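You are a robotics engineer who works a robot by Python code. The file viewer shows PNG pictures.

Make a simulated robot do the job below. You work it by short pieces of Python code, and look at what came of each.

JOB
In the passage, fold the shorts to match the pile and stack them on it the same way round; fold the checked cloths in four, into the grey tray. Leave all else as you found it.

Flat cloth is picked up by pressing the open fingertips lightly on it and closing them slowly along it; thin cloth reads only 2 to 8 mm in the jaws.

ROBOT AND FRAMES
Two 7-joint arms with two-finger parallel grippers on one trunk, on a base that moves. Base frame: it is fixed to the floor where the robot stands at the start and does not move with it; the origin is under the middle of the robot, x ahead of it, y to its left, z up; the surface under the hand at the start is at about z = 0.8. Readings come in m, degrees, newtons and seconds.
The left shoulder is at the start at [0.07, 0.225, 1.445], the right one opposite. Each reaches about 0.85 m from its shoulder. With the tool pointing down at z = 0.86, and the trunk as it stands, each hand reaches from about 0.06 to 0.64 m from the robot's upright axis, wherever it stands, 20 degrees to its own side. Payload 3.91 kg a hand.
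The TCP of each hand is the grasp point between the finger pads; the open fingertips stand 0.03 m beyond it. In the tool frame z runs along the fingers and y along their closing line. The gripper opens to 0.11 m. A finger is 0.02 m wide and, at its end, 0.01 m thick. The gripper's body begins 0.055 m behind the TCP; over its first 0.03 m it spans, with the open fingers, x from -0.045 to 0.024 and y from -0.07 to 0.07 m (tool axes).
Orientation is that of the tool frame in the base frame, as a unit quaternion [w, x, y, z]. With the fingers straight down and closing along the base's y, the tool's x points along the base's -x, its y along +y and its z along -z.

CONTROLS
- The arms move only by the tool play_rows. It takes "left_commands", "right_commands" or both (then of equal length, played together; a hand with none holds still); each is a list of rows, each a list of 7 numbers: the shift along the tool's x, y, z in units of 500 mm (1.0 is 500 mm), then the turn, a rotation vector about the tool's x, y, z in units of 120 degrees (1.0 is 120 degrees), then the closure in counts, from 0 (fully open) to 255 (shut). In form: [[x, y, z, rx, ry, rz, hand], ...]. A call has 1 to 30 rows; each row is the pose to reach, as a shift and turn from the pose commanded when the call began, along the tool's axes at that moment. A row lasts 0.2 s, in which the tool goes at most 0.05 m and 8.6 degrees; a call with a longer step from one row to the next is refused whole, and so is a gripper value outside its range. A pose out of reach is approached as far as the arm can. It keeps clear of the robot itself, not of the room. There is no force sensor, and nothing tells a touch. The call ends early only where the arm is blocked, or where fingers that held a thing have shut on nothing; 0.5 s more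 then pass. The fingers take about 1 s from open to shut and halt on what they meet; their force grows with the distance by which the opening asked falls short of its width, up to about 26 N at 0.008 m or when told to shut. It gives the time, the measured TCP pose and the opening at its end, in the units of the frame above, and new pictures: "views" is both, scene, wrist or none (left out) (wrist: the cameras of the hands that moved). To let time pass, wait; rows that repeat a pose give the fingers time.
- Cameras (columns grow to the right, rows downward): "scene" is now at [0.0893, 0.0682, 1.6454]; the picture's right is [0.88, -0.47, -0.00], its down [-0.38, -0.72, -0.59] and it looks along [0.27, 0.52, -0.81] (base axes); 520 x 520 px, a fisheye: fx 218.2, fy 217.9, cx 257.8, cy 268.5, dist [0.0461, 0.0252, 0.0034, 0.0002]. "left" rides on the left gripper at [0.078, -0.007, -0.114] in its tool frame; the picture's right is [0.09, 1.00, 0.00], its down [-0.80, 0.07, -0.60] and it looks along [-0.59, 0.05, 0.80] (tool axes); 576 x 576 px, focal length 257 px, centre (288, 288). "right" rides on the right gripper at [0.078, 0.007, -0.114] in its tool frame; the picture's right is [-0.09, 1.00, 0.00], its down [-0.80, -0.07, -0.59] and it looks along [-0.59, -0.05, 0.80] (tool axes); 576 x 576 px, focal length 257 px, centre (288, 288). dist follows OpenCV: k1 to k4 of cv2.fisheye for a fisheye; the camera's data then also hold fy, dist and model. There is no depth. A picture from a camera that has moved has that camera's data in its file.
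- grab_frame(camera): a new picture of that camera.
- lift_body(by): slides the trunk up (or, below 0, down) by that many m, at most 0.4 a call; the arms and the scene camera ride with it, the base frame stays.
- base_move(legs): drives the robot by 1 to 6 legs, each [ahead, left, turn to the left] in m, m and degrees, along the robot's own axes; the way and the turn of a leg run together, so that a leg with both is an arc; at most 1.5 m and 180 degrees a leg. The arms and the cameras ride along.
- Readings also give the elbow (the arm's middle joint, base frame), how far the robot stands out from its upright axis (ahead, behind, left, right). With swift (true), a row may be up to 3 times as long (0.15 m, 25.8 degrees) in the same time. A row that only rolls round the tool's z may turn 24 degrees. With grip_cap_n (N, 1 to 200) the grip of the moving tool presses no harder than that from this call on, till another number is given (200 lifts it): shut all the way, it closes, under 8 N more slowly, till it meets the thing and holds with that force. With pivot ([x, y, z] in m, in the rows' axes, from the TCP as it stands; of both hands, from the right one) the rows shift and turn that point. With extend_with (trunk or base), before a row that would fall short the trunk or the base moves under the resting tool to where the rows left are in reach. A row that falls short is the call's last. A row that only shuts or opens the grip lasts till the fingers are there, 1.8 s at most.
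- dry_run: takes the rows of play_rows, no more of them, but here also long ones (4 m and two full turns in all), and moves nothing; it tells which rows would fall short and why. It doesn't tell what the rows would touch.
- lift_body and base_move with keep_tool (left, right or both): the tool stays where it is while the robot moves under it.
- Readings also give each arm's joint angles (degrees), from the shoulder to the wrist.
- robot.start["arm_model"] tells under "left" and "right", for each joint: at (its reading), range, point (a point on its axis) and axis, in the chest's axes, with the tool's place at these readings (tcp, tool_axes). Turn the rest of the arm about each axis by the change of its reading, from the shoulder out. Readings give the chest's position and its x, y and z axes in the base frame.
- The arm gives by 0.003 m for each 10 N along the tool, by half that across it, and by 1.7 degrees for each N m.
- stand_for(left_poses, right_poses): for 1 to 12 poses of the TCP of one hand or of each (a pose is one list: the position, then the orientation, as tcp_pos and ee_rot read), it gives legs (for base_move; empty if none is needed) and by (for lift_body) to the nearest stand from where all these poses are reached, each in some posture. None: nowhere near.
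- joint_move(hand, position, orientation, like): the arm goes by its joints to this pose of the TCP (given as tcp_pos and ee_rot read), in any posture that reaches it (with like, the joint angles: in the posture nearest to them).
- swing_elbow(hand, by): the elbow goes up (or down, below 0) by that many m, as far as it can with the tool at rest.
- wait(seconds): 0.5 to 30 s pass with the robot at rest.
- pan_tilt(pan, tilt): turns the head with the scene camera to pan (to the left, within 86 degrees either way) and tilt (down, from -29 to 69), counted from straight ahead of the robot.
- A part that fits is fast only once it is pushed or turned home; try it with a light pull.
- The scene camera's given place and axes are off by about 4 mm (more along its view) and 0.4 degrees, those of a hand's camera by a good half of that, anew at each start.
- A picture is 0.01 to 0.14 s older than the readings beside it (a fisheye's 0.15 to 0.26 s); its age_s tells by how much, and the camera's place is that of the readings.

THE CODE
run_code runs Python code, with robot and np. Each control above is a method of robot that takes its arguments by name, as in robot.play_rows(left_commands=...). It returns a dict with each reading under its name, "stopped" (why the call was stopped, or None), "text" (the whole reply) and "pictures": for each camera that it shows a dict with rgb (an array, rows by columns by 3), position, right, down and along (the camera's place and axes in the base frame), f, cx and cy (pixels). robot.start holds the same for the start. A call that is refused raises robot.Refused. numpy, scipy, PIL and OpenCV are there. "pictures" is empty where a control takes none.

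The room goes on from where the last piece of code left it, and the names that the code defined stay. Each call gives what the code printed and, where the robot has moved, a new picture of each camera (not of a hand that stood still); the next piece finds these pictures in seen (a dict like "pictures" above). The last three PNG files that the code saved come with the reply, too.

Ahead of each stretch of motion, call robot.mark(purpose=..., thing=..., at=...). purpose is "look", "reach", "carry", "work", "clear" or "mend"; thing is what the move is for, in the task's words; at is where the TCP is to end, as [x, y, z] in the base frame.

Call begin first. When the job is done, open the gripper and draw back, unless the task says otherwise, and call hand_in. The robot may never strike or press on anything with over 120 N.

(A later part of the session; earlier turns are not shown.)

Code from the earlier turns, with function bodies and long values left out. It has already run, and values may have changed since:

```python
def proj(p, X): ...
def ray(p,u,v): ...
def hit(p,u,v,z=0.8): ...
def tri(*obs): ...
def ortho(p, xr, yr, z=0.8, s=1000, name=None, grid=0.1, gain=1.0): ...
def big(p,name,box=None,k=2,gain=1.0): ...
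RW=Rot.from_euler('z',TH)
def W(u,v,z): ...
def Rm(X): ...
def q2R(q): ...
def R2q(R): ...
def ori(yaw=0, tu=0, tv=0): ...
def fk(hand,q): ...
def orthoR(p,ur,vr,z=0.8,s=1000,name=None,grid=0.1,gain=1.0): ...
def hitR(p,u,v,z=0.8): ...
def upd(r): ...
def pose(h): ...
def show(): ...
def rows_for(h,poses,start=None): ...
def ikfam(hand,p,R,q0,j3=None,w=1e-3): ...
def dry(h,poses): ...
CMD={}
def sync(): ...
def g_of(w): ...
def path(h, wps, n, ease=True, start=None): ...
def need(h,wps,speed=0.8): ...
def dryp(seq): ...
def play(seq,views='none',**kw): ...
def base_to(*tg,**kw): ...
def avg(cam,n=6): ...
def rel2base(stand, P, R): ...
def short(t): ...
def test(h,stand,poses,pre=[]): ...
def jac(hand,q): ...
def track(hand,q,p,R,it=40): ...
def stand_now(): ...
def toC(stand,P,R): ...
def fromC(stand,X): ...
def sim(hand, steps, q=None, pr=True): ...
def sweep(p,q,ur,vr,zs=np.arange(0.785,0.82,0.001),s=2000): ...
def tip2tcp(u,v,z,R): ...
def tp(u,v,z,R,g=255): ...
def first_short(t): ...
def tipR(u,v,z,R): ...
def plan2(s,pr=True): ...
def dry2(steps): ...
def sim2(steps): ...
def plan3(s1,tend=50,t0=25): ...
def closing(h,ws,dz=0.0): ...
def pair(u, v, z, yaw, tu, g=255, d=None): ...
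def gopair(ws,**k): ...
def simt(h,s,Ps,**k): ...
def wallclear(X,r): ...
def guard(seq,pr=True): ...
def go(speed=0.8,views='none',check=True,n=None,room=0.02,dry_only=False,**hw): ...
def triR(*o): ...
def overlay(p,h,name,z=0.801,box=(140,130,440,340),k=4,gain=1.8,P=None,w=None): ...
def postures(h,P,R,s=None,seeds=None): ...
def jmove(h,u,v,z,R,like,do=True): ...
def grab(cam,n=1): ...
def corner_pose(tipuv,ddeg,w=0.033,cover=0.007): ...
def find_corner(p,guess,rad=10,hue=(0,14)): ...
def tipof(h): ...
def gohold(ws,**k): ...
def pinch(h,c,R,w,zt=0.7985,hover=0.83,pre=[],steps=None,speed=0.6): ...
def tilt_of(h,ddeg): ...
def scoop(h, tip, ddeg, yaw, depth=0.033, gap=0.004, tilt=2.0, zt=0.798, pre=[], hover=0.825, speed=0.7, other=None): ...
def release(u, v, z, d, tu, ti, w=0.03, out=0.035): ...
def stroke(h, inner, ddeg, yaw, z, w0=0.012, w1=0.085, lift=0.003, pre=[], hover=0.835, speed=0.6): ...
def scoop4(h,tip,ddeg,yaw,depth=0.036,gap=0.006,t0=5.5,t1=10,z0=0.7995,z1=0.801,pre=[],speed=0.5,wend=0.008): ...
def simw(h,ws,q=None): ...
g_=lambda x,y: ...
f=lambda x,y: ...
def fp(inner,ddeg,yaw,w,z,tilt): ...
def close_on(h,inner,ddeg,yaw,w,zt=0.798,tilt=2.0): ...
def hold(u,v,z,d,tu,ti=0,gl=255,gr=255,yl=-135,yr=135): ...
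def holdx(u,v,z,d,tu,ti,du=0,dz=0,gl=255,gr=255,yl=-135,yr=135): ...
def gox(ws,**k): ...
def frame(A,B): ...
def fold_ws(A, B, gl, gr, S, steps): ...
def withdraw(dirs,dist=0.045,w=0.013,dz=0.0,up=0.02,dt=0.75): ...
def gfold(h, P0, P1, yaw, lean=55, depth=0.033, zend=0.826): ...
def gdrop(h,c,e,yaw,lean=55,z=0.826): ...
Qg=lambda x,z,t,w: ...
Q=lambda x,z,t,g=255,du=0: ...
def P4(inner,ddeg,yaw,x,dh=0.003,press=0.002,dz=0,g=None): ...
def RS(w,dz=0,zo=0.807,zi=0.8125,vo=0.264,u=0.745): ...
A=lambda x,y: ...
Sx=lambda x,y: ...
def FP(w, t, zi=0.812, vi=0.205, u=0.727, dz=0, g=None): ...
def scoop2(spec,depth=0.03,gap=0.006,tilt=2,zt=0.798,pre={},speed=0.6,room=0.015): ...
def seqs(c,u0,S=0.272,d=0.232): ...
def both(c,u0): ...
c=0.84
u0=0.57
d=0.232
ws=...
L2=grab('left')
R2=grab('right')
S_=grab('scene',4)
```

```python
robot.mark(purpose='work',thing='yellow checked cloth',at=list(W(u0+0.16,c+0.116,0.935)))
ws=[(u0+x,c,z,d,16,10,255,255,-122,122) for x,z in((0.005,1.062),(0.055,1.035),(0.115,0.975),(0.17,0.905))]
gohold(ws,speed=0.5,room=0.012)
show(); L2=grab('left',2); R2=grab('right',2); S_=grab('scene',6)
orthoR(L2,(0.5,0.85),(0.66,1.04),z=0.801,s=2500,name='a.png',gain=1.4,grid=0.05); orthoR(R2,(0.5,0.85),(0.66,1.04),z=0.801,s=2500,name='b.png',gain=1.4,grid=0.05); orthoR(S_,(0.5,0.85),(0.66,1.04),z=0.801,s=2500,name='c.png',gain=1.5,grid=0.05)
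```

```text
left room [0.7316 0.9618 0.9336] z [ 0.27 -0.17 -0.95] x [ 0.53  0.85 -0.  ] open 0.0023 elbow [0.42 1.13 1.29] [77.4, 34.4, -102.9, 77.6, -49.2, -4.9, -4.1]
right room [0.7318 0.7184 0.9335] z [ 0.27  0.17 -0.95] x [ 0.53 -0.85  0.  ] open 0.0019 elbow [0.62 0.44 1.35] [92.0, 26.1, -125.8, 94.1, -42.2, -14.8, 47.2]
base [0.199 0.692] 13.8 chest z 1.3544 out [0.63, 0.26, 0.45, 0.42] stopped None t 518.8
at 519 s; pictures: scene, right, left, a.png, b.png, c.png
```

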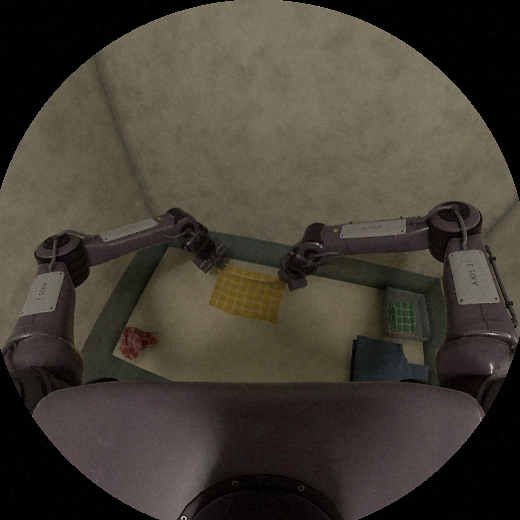

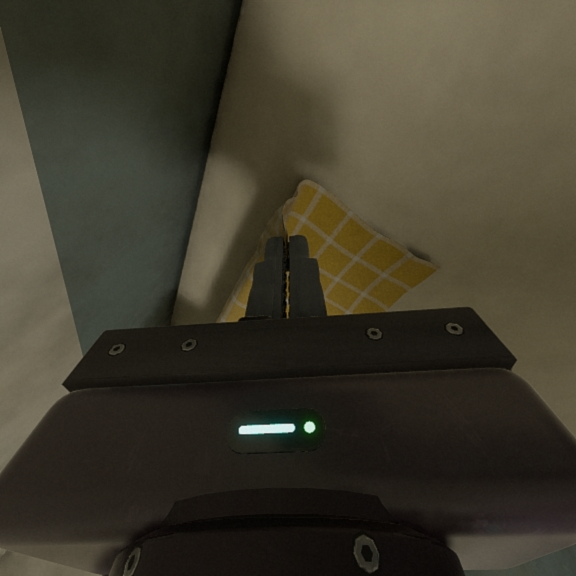

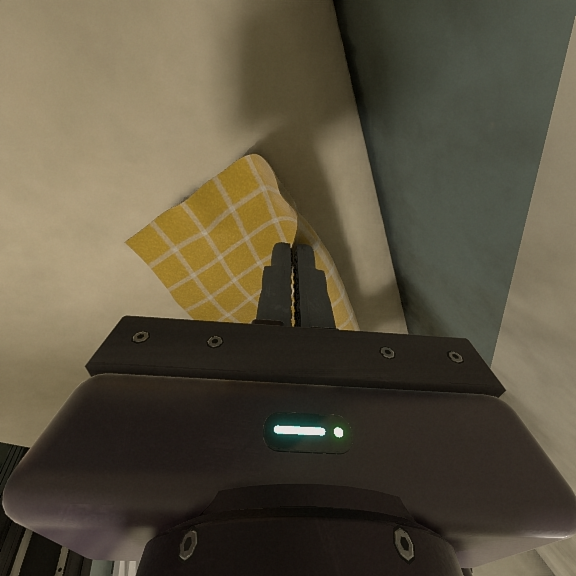

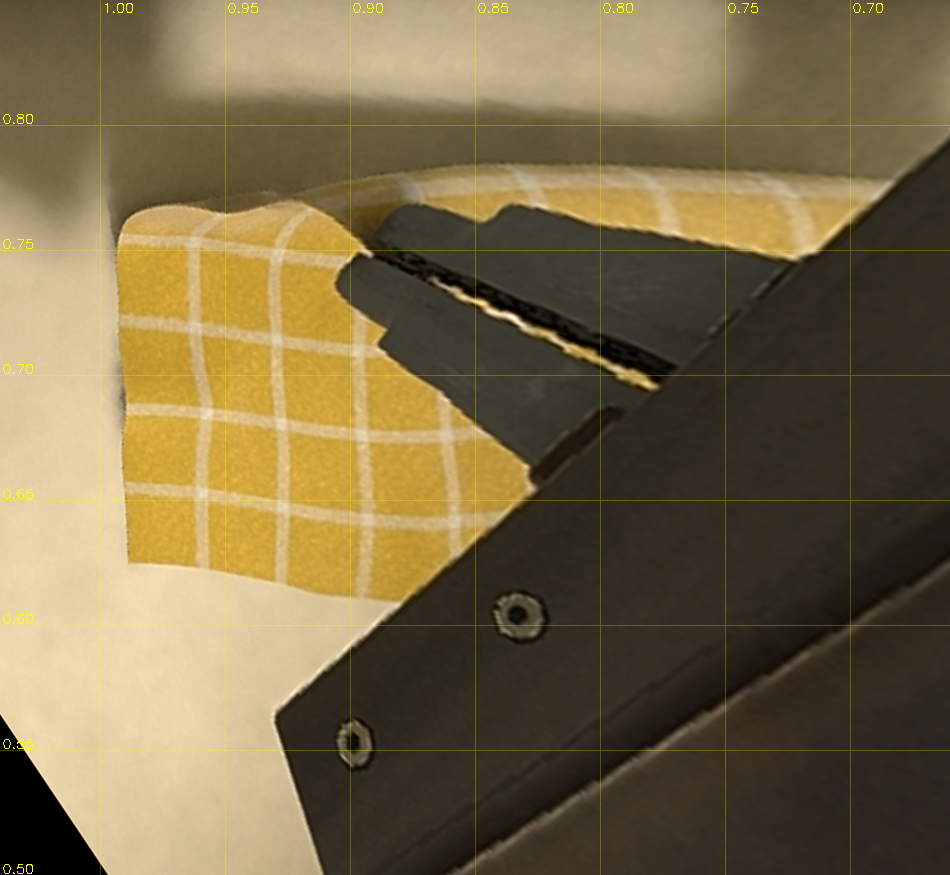

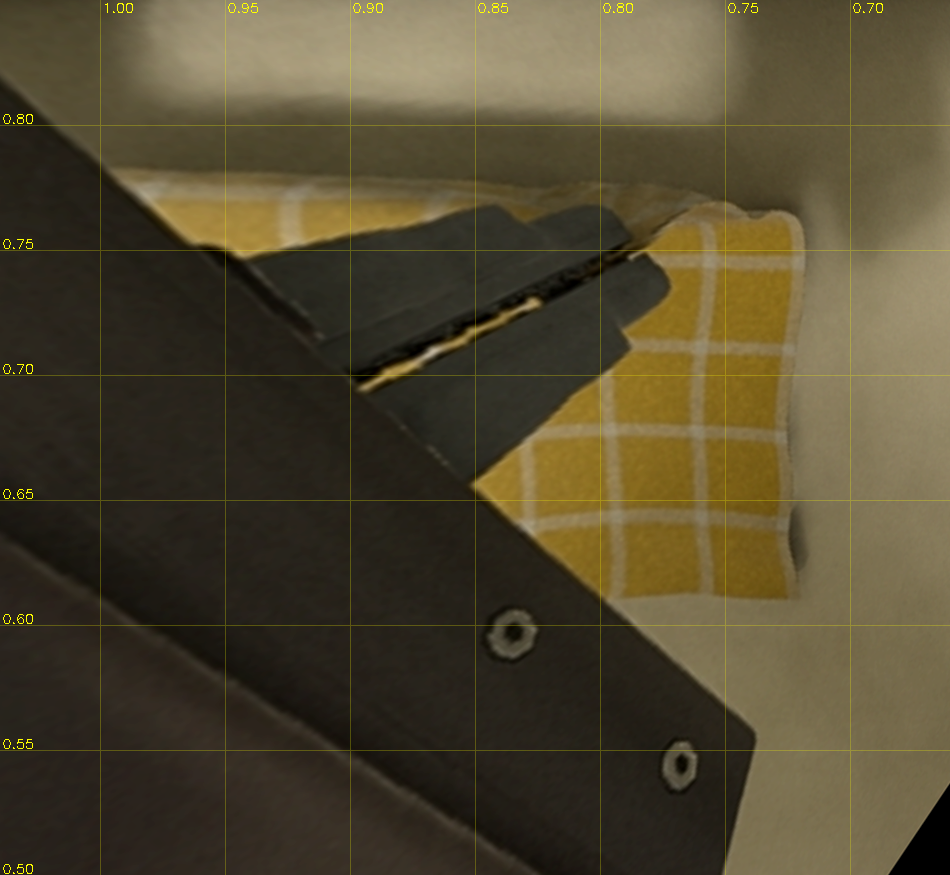

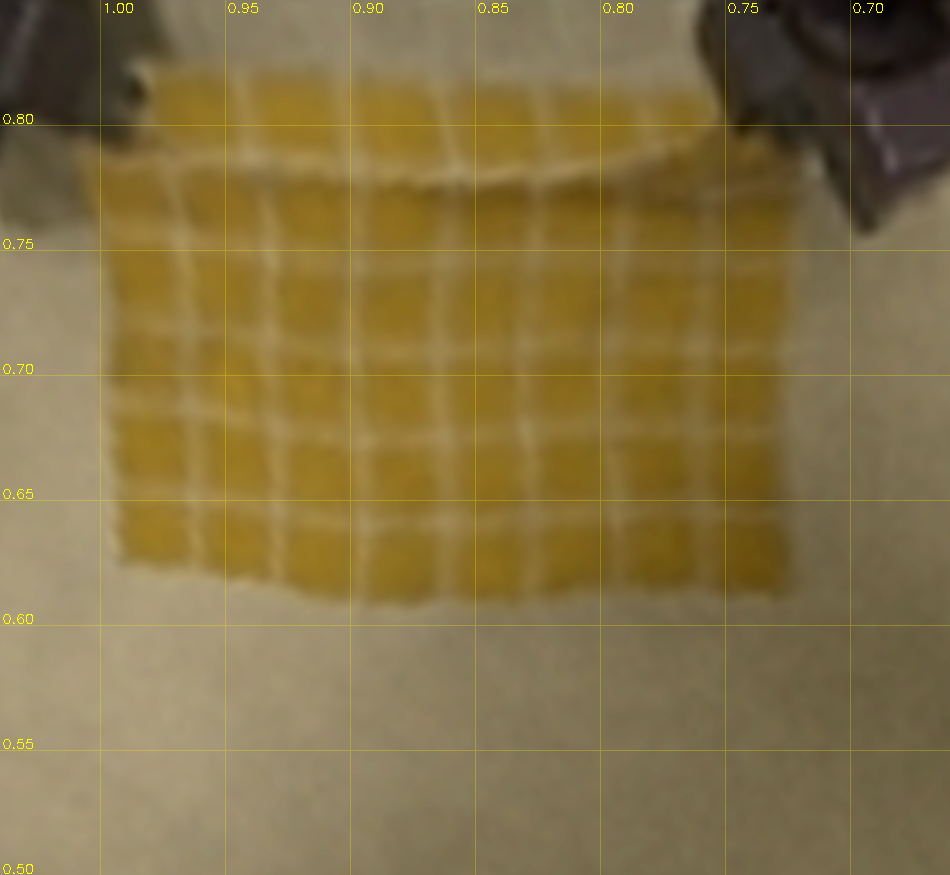

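```python
Lw,Rw=fold_ws((0.621,0.990),(0.608,0.721),(0.021,0.020),(0.021,0.020),0.272,[(0.125,0.915,32,12,10),(0.07,0.895,32,18,6),(0.025,0.852,32,26,2),(0,0.818,32,30,0)])
robot.mark(purpose='work',thing='yellow checked cloth',at=list(W(0.63,0.985,0.84)))
go(left=Lw,right=Rw,speed=0.5,room=0.012)
show(); L2=grab('left',2); R2=grab('right',2); S_=grab('scene',6)
big(L2,'a.png',box=(150,30,576,340),k=2.4,gain=1.4); big(R2,'b.png',box=(0,30,426,340),k=2.4,gain=1.5); orthoR(S_,(0.5,0.85),(0.66,1.04),z=0.803,s=2500,name='c.png',gain=1.5,grid=0.05)
```

```text
left room [0.6254 0.984  0.8387] z [ 0.51 -0.48 -0.72] x [0.72 0.69 0.06] open 0.0023 elbow [0.32 1.19 1.25] [59.3, 53.2, -113.6, 86.0, -1.3, 6.8, -34.4]
right room [0.615  0.7251 0.8388] z [ 0.51  0.48 -0.72] x [ 0.67 -0.74 -0.01] open 0.0019 elbow [0.57 0.38 1.22] [61.9, 35.4, -132.0, 101.2, 21.2, -41.5, -5.4]
base [0.199 0.692] 13.8 chest z 1.3546 out [0.52, 0.26, 0.53, 0.47] stopped None t 521.8
at 522 s; pictures: scene, right, left, a.png, b.png, c.png
```

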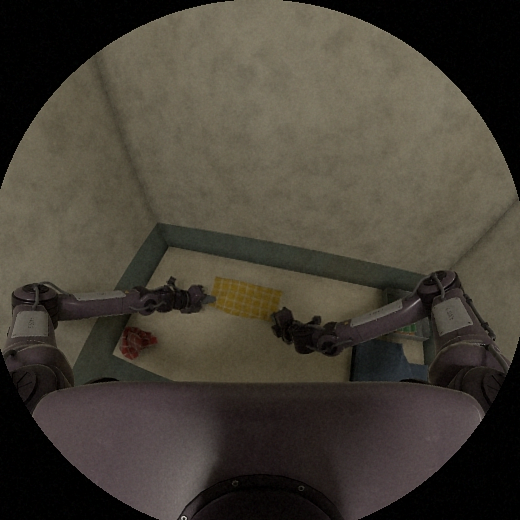

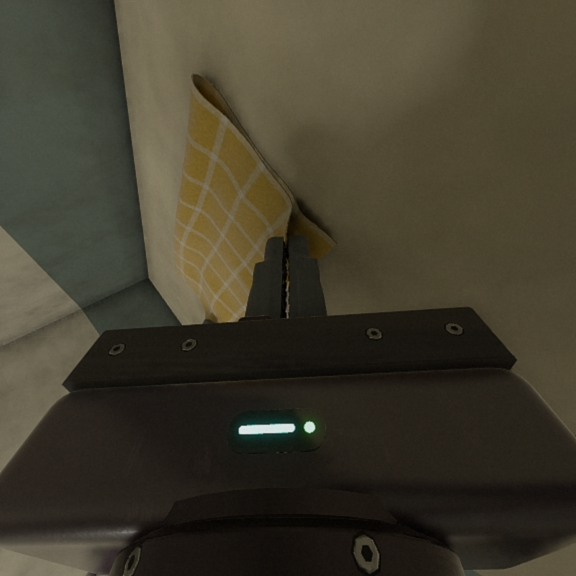

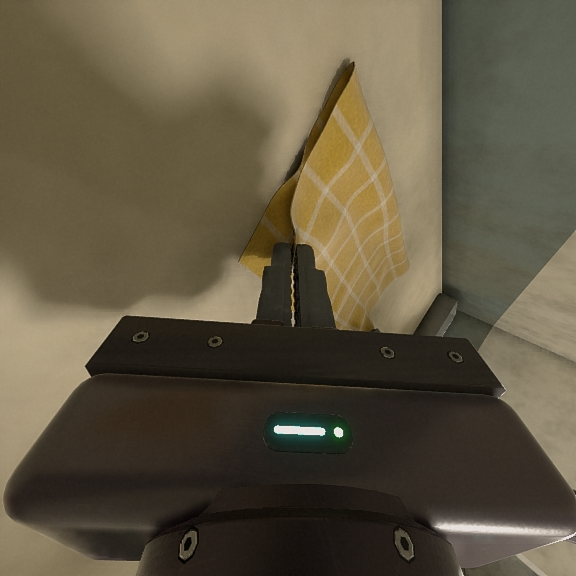

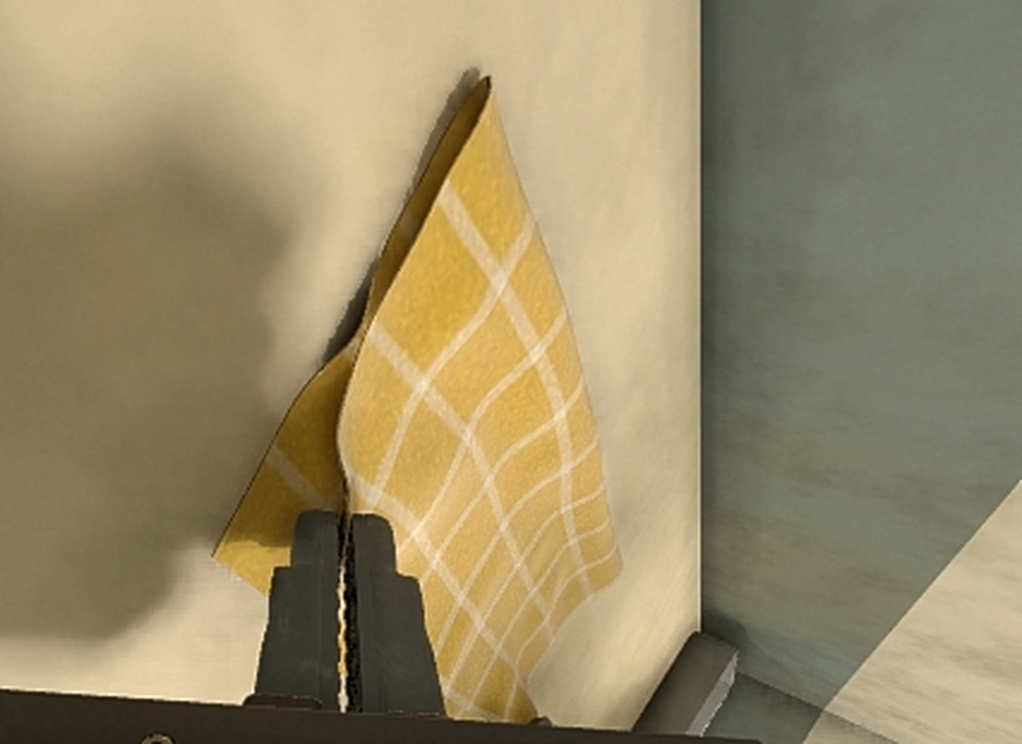

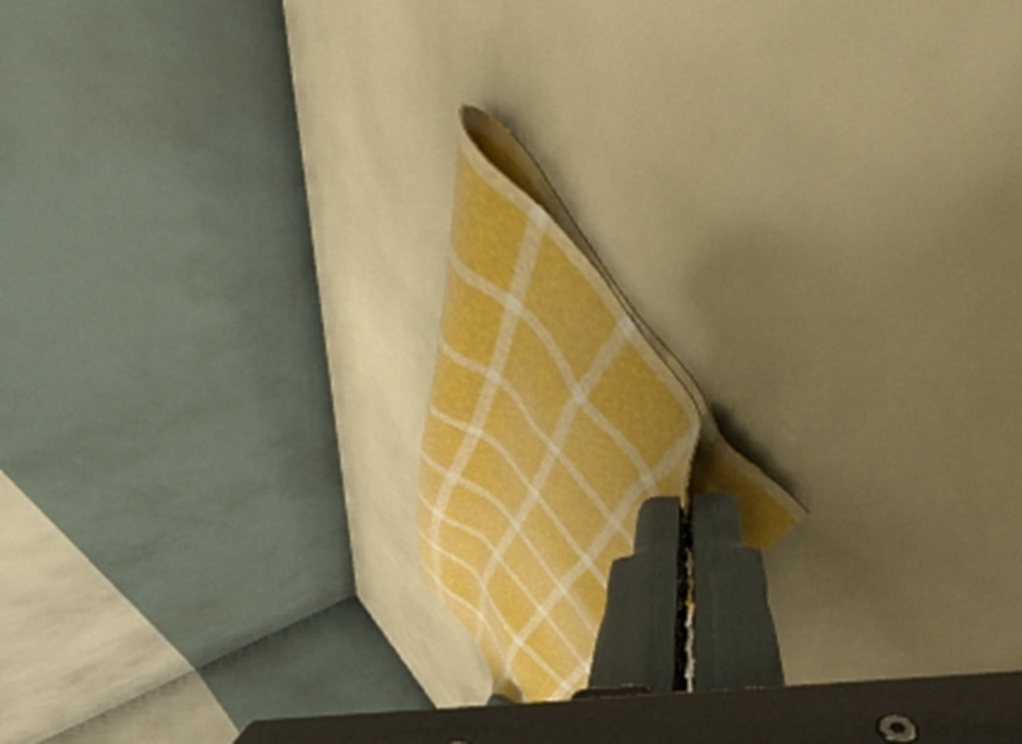

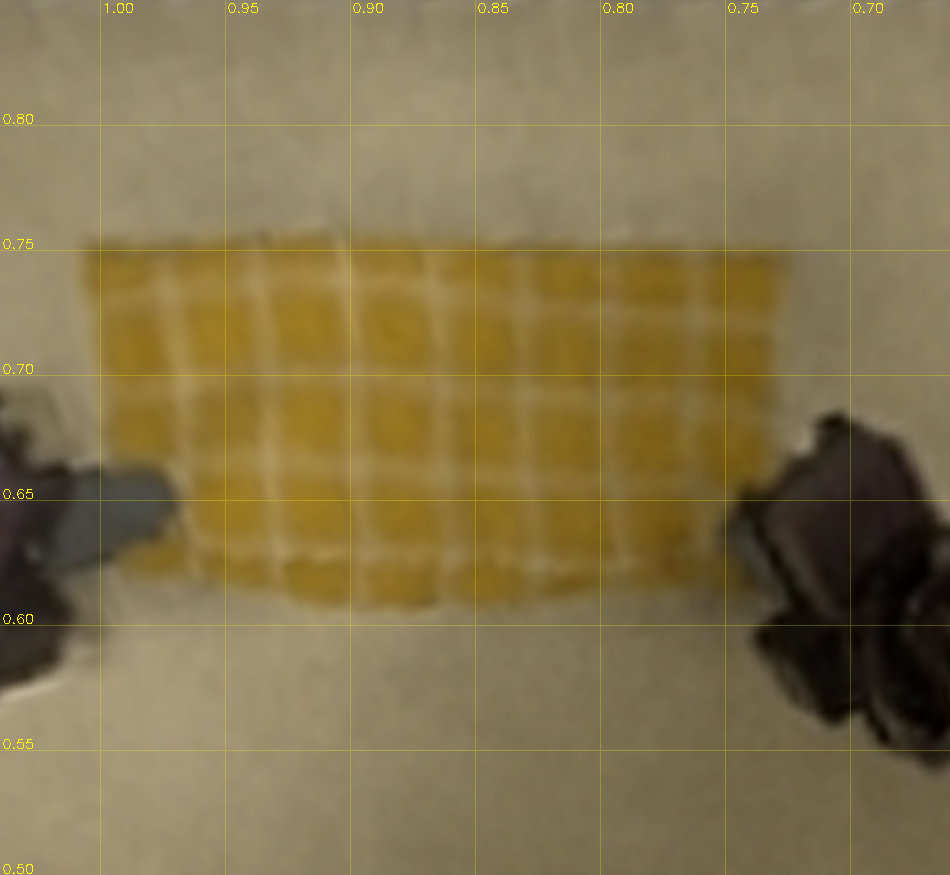

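```python
robot.mark(purpose='clear',thing='yellow checked cloth',at=list(W(0.58,1.02,0.86)))
sh=np.array(W(-0.008,0,0))-np.array(W(0,0,0))
play({h:[(CMD[h][0]+sh*k,CMD[h][1],255) for k in (0.5,1)] for h in('left','right')})
def withdraw(dirs,dist=0.045,w=0.013,dz=0.0,up=0.02,room=0.012):
    seq={}
    for h,dd in dirs.items():
        p0,R=CMD[h]; t=Rm(p0+R.apply([0,0,.03])); d=np.array([np.cos(np.radians(dd)),np.sin(np.radians(dd)),0])
        y=(RW.inv()*R).apply([0,1,0]); y=y*np.sign(y[2]); t=t+y*(w-0.003)/2; g=g_of(w)
        rows=[tp(*t,R,g)]*3
        for k in (0.2,0.45,0.72,1.0): rows.append(tp(*(t+d*dist*k+[0,0,dz*min(1,2*k)]),R,g))
        rows.append(tp(*(t+d*(dist+0.008)+[0,0,up]),R,g)); seq[h]=rows
    t=dryp(seq); c=guard(seq,pr=False); print(short(t),round(c,3))
    if 'fall short' not in t and c>room: play(seq)
withdraw({'left':145,'right':220},dz=-0.004,w=0.016)
L2=grab('left',2); R2=grab('right',2); S_=grab('scene',6)
big(L2,'a.png',box=(150,30,576,340),k=2.4,gain=1.4); big(R2,'b.png',box=(0,30,426,340),k=2.4,gain=1.5); orthoR(S_,(0.5,0.85),(0.66,1.04),z=0.803,s=2500,name='c.png',gain=1.5,grid=0.05)
```

```text
every row is in reach 0.032
at 525 s; pictures: scene, right, left, a.png, b.png, c.png
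```

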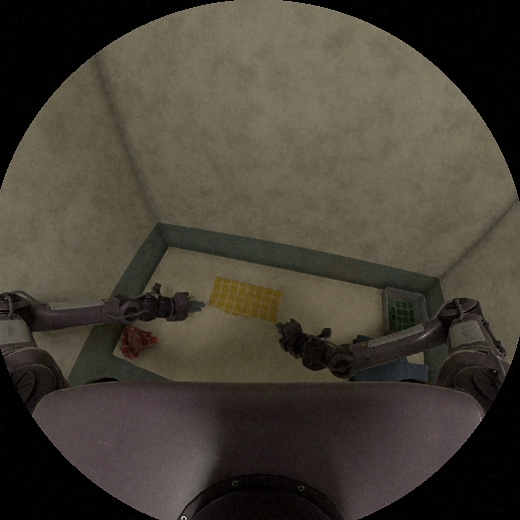

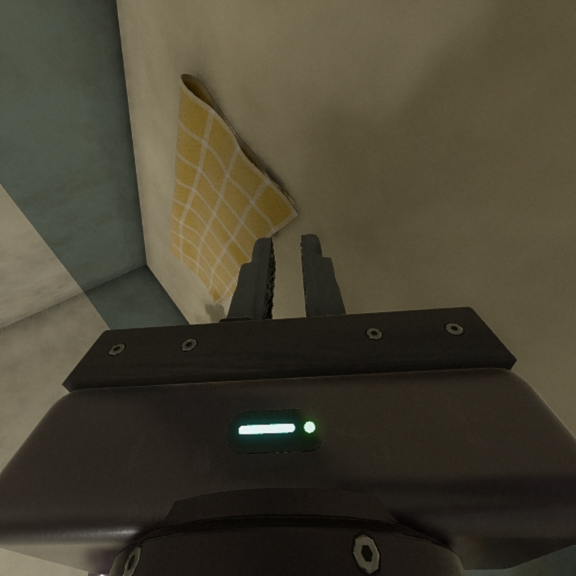

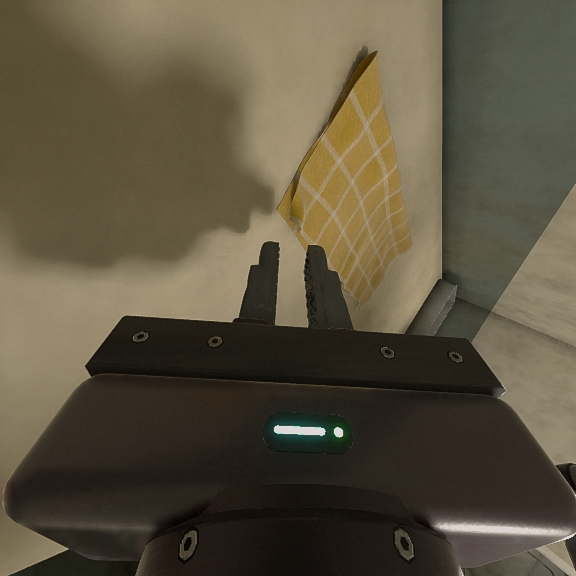

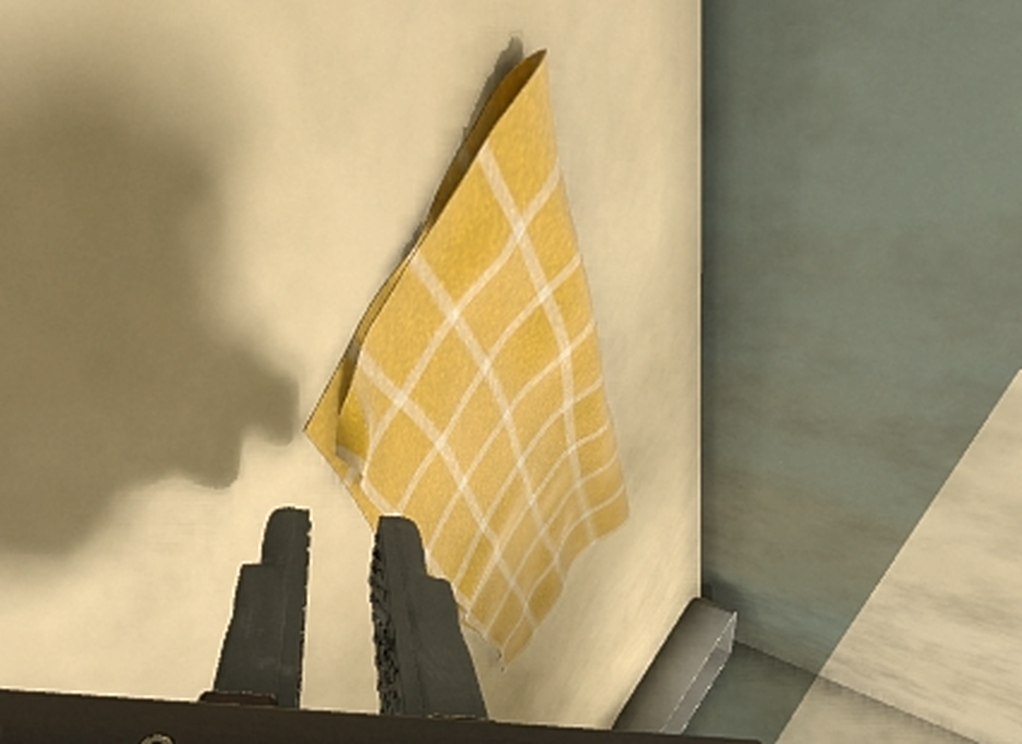

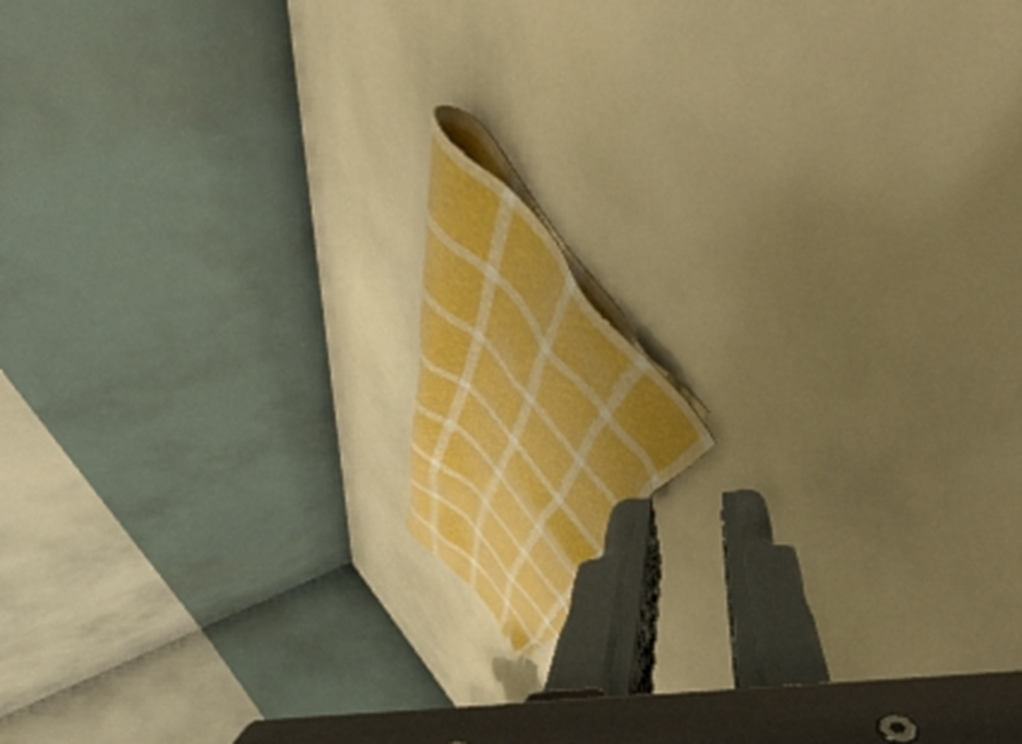

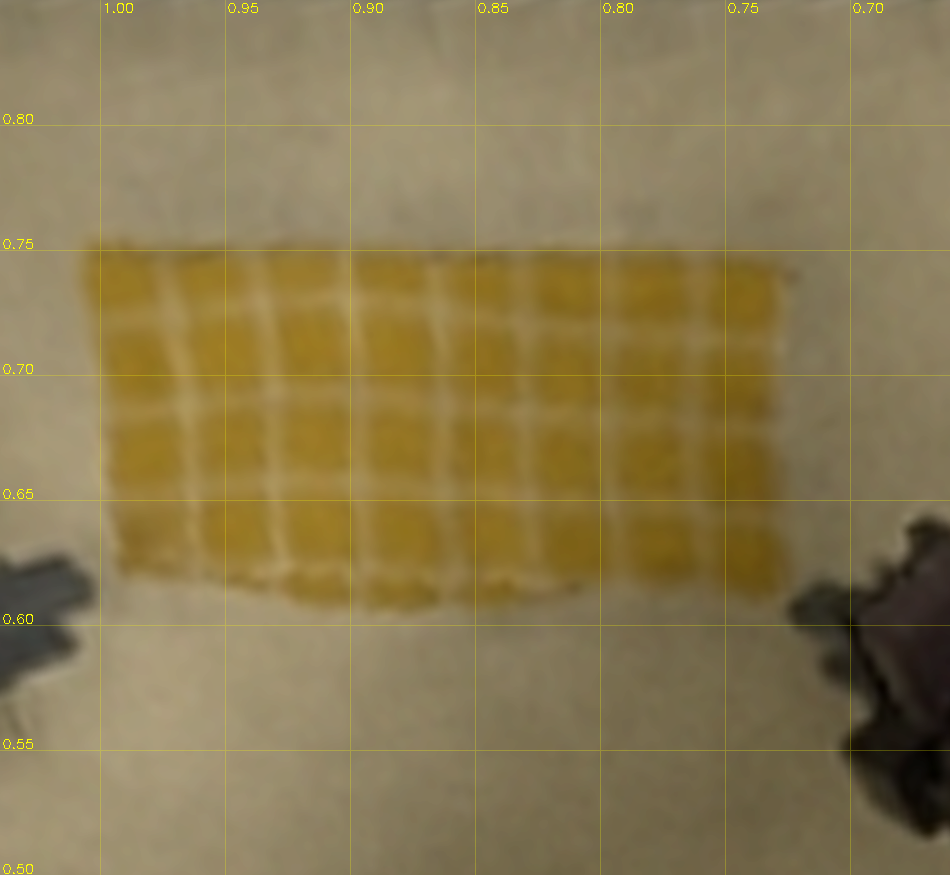

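```python
robot.mark(purpose='reach',thing='yellow checked cloth',at=list(W(0.677,0.738,0.89)))
lw=[tp(0.61,0.99,0.885,ori(-148,20,-20),g_of(0.025)),tp(0.655,0.86,0.89,ori(-170,6,-8),g_of(0.036)),tp(0.677,0.738,0.858,ori(-182,0,3),g_of(0.04))]
rw=[tp(0.585,0.63,0.885,ori(148,20,20),g_of(0.025)),tp(0.60,0.54,0.93,ori(165,8,10),g_of(0.036)),tp(0.62,0.49,0.95,ori(178,3,6),g_of(0.046))]
go(left=lw,right=rw,speed=0.8,room=0.012)
show(); L2=grab('left',3); orthoR(L2,(0.56,0.80),(0.68,1.04),z=0.803,s=3000,name='a.png',gain=1.4,grid=0.05); big(L2,'b.png',k=1.6,gain=1.4)
```

```text
left room [0.6774 0.7369 0.8884] z [ 0.    0.05 -1.  ] x [ 1.   -0.03  0.  ] open 0.0393 elbow [0.51 0.92 1.28] [78.2, -11.4, -118.0, 55.4, -64.7, 2.4, -35.0]
right room [0.6185 0.486  0.9793] z [ 0.05  0.11 -0.99] x [ 1.   -0.04  0.05] open 0.0469 elbow [0.47 0.23 1.34] [87.7, 78.1, -111.8, 123.0, -62.7, -12.6, -33.0]
base [0.199 0.692] 13.8 chest z 1.3538 out [0.58, 0.26, 0.29, 0.59] stopped None t 529.5
at 530 s; pictures: scene, right, left, a.png, b.png
```

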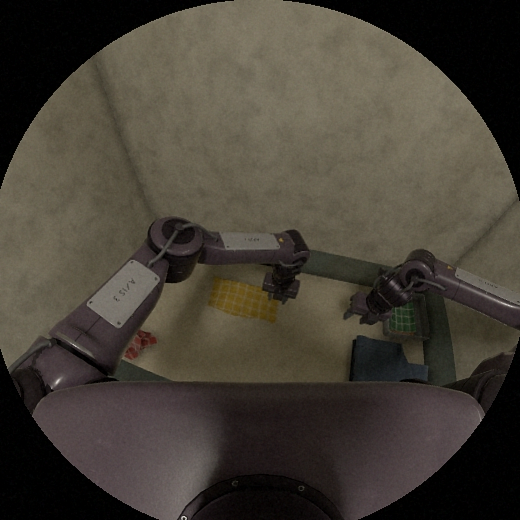

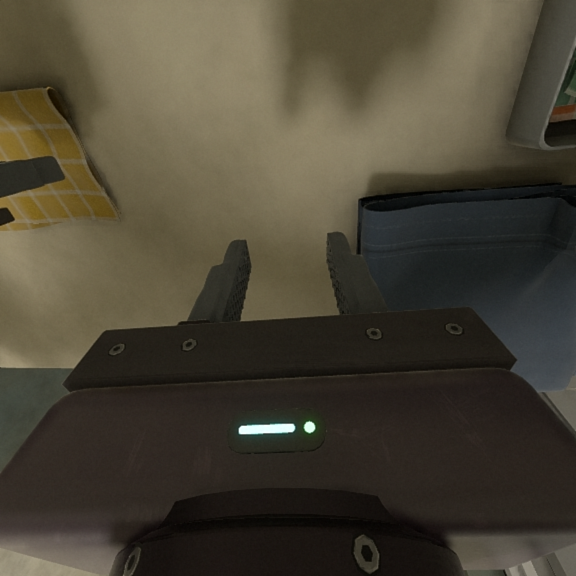

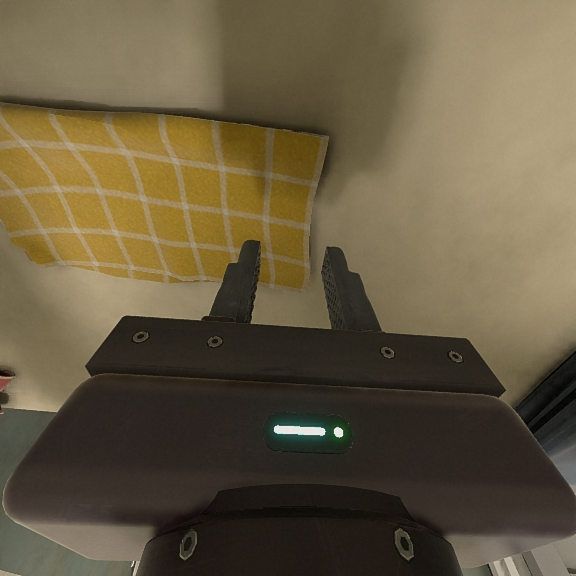

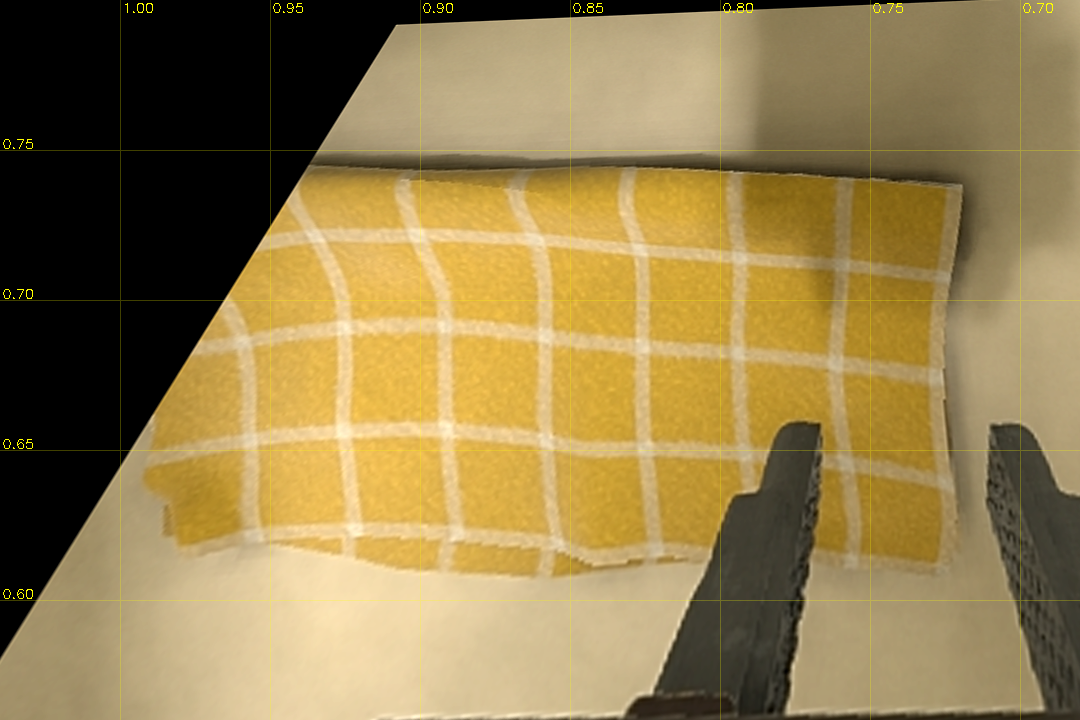

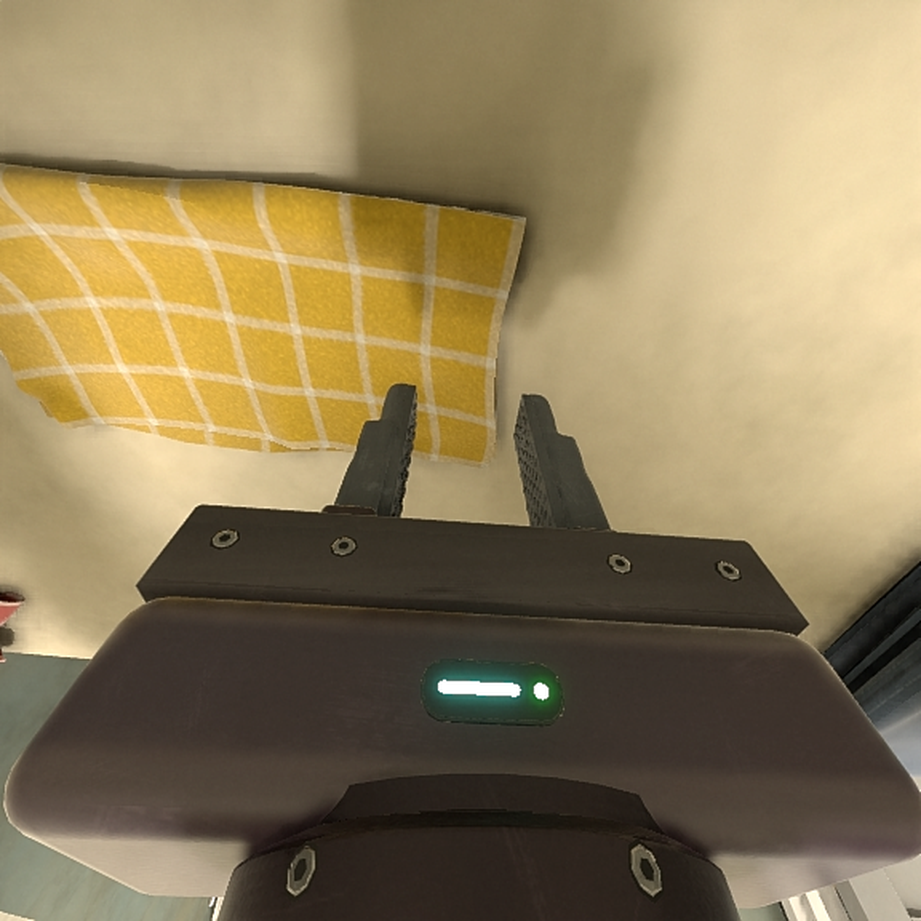

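```python
robot.mark(purpose='reach',thing='yellow checked cloth',at=list(W(0.677,0.756,0.83)))
scoop('left',(0.676,0.725),89,-181,depth=0.033,gap=0.007,tilt=3.3)
```

```text
touch [0.6767 0.7378 0.8015] tilt 3.09 open 0.039
opening 0.0037 [0.6775 0.7549 0.8012]
at 533 s; pictures: scene, left, a.png
```

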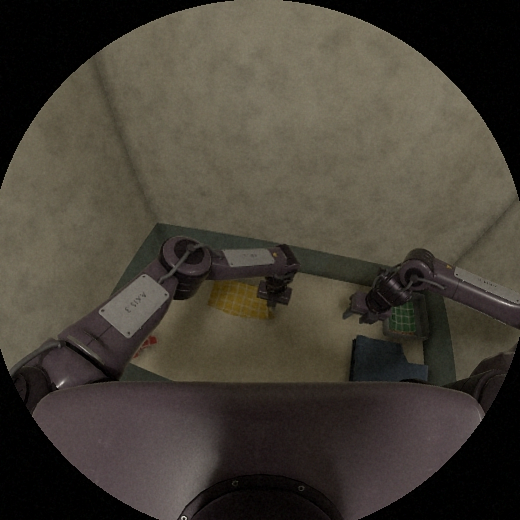

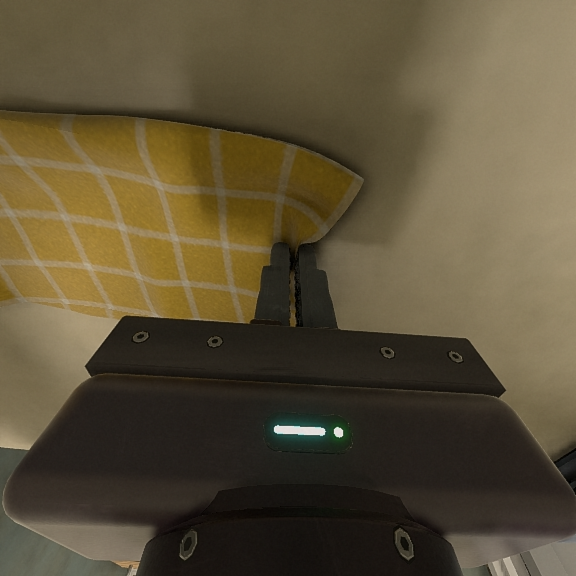

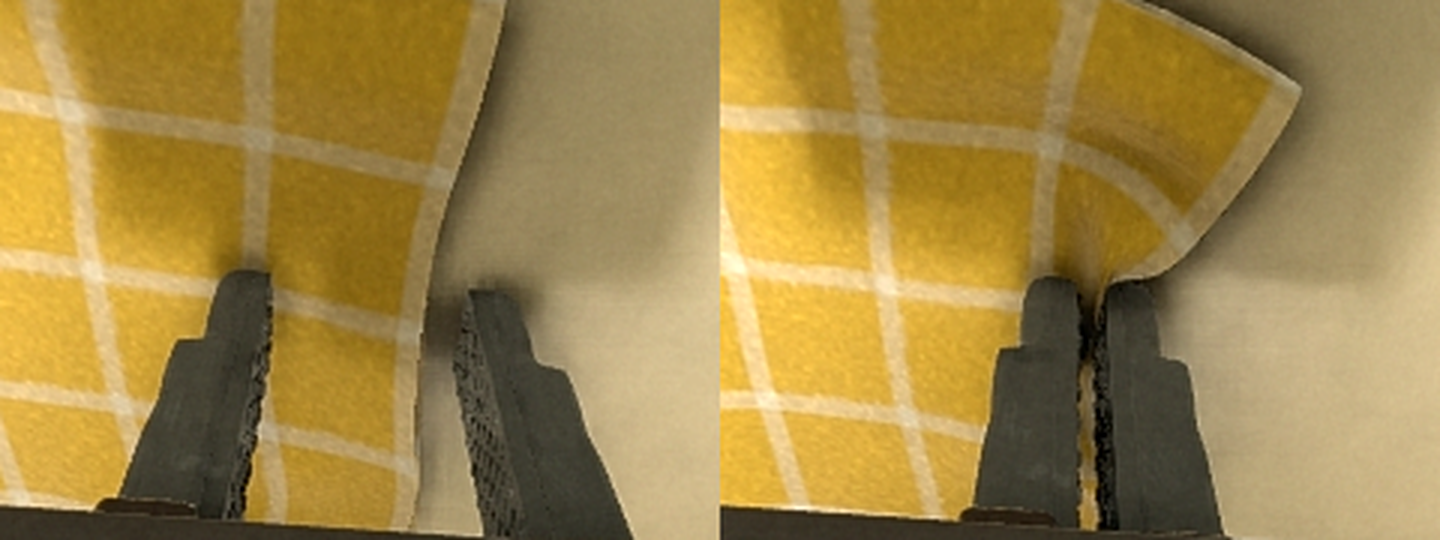

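```python
P0=np.array([0.676,0.725]); P1=np.array([0.686,0.990]); e=(P1-P0)/np.linalg.norm(P1-P0)
def gfold2(P0,P1,yaw,depth=0.034,zend=0.82,lean=42):
    S=np.linalg.norm(P1-P0); e=(P1-P0)/S; M=(P0+P1)/2; rr=S/2-depth; out=[]
    for x,z,t in((-0.90,0.835,0),(-0.62,0.875,4),(-0.2,0.90,12),(0.25,0.897,24),(0.62,0.875,34),(0.87,0.848,40),(1.0,zend,lean)):
        c=M+e*x*rr; out.append(tp(c[0],c[1],z,ori(yaw,-t*e[0],-t*e[1])))
    return out
robot.mark(purpose='work',thing='yellow checked cloth',at=list(W(0.686,0.976,0.842)))
go(left=gfold2(P0,P1,-182),speed=0.5,room=0.012)
show(); L2=grab('left',3); orthoR(L2,(0.58,0.80),(0.82,1.04),z=0.806,s=4000,name='a.png',gain=1.4,grid=0.05); big(L2,'b.png',box=(120,30,520,340),k=2.6,gain=1.4)
S_=grab('scene',6); orthoR(S_,(0.58,0.80),(0.82,1.04),z=0.806,s=4000,name='c.png',gain=1.5,grid=0.05)
```

```text
left room [0.6852 0.9773 0.8427] z [-0.02 -0.67 -0.74] x [ 1.   -0.03 -0.  ] open 0.0035 elbow [0.44 1.08 1.23] [66.8, 22.1, -117.5, 38.1, -38.1, 53.1, -73.1]
right room [0.6185 0.4866 0.9796] z [ 0.05  0.11 -0.99] x [ 1.   -0.04  0.05] open 0.0469 elbow [0.47 0.23 1.34] [87.7, 78.3, -111.8, 123.0, -62.6, -12.5, -33.3]
base [0.199 0.692] 13.8 chest z 1.3538 out [0.66, 0.26, 0.39, 0.59] stopped None t 536.9
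at 537 s; pictures: scene, left, a.png, b.png, c.png
```

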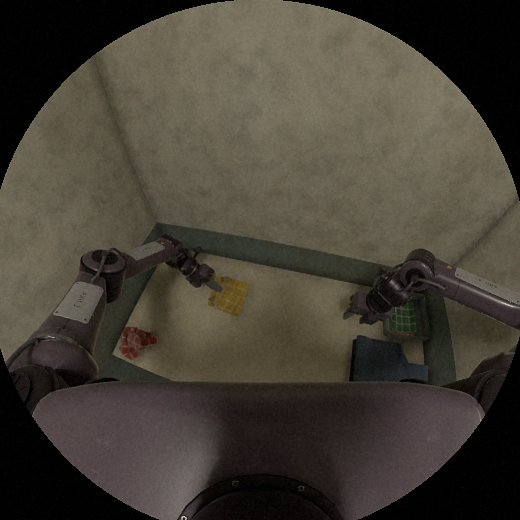

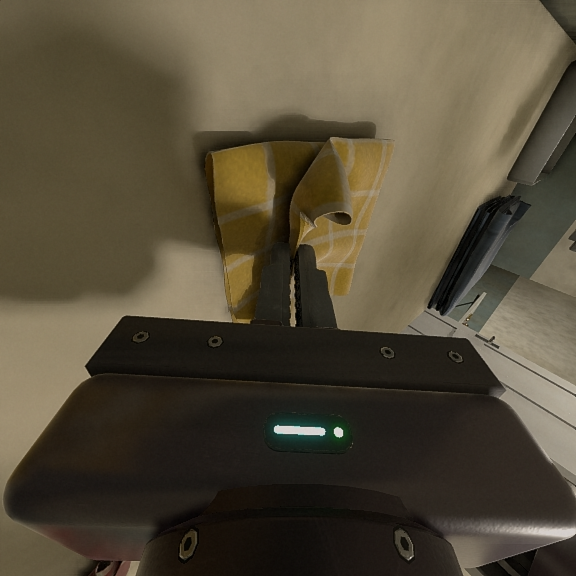

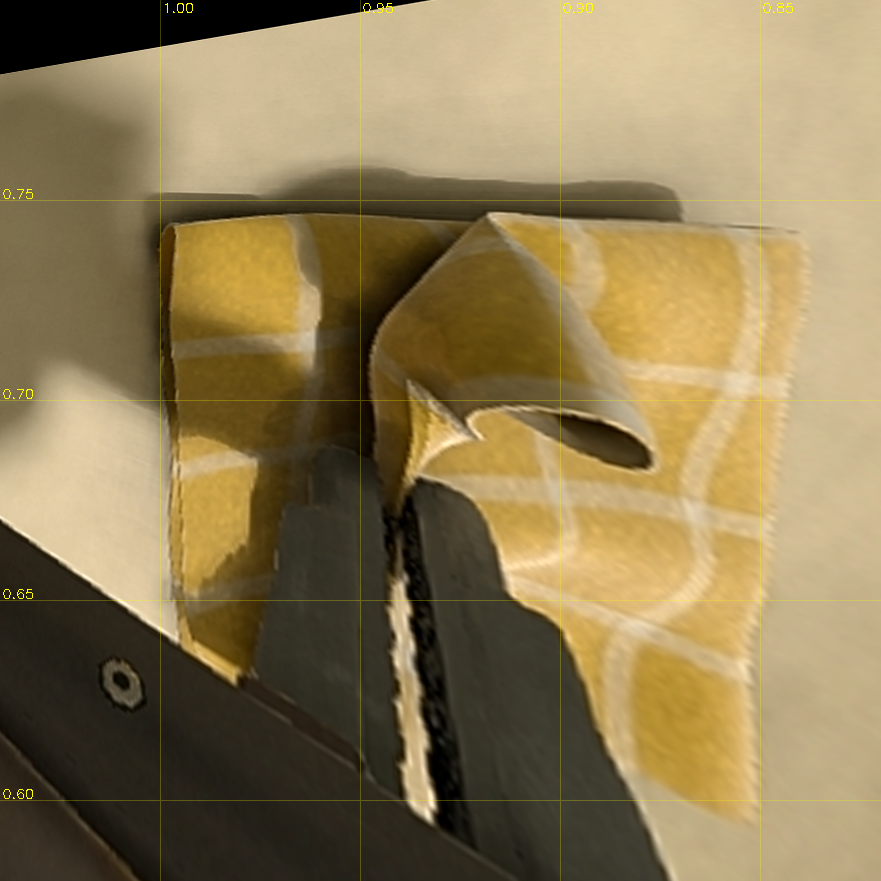

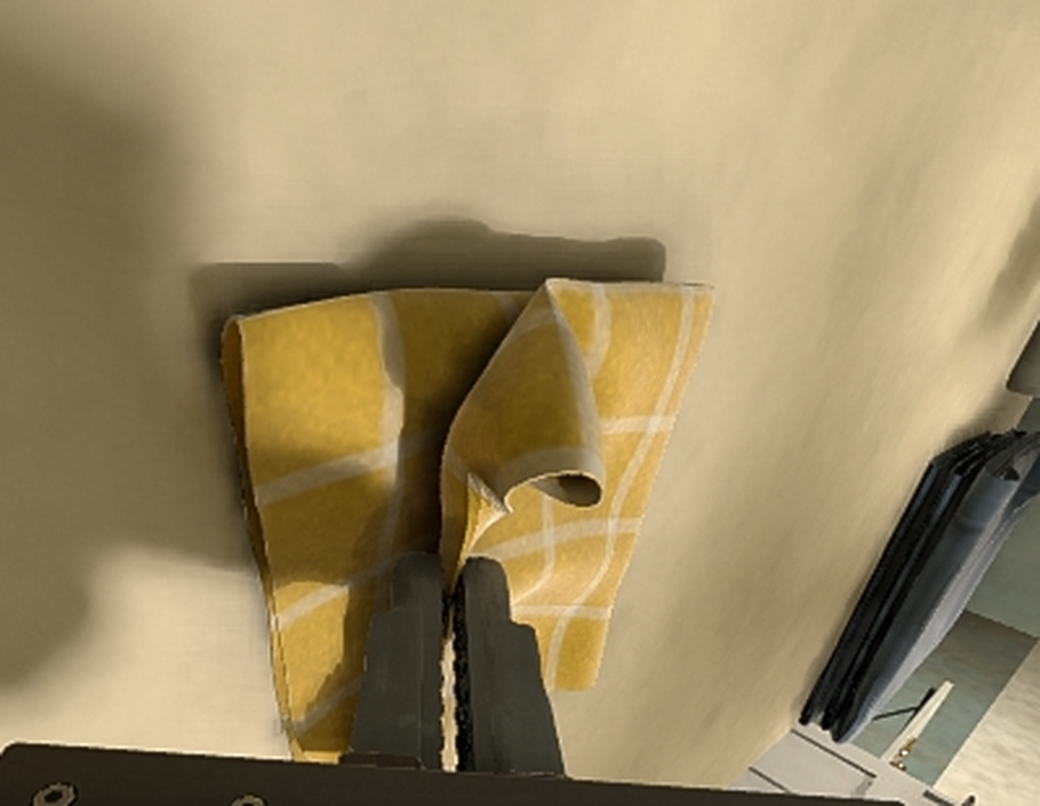

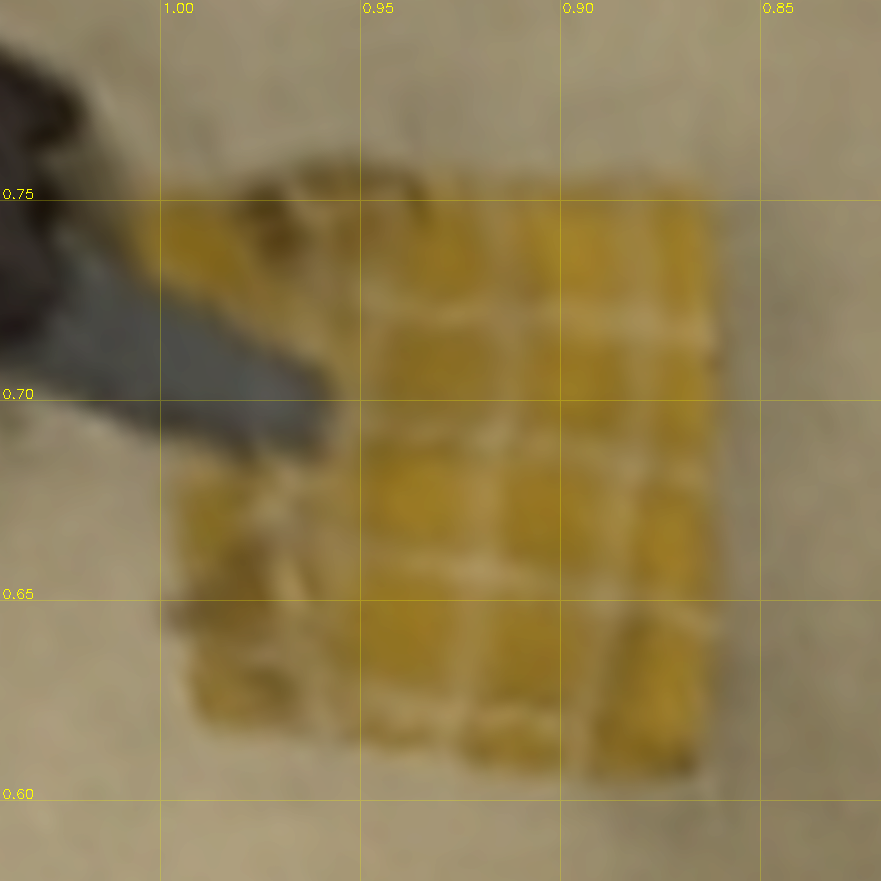

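```python
robot.mark(purpose='clear',thing='yellow checked cloth',at=list(W(0.687,1.04,0.86)))
def QL(x,z,t,g=255): 
    c=P1+e*x; return tp(c[0],c[1],z,ori(-182,-t*e[0],-t*e[1]),g)
t=46; cs,sn=np.cos(np.radians(t)),np.sin(np.radians(t))
rows=[QL(-0.028,0.819,t)]+[QL(-0.028-cs*(w-0.004)/2,0.819+sn*(w-0.004)/2,t,g_of(w)) for w in (0.013,0.022,0.03,0.03)]
play({'left':rows})
L2=grab('left',2); big(L2,'b.png',box=(120,30,520,340),k=2.6,gain=1.4)
S_=grab('scene',6); orthoR(S_,(0.58,0.80),(0.82,1.04),z=0.806,s=4000,name='c.png',gain=1.5,grid=0.05)
```

```text
at 539 s; pictures: scene, left, b.png, c.png
```

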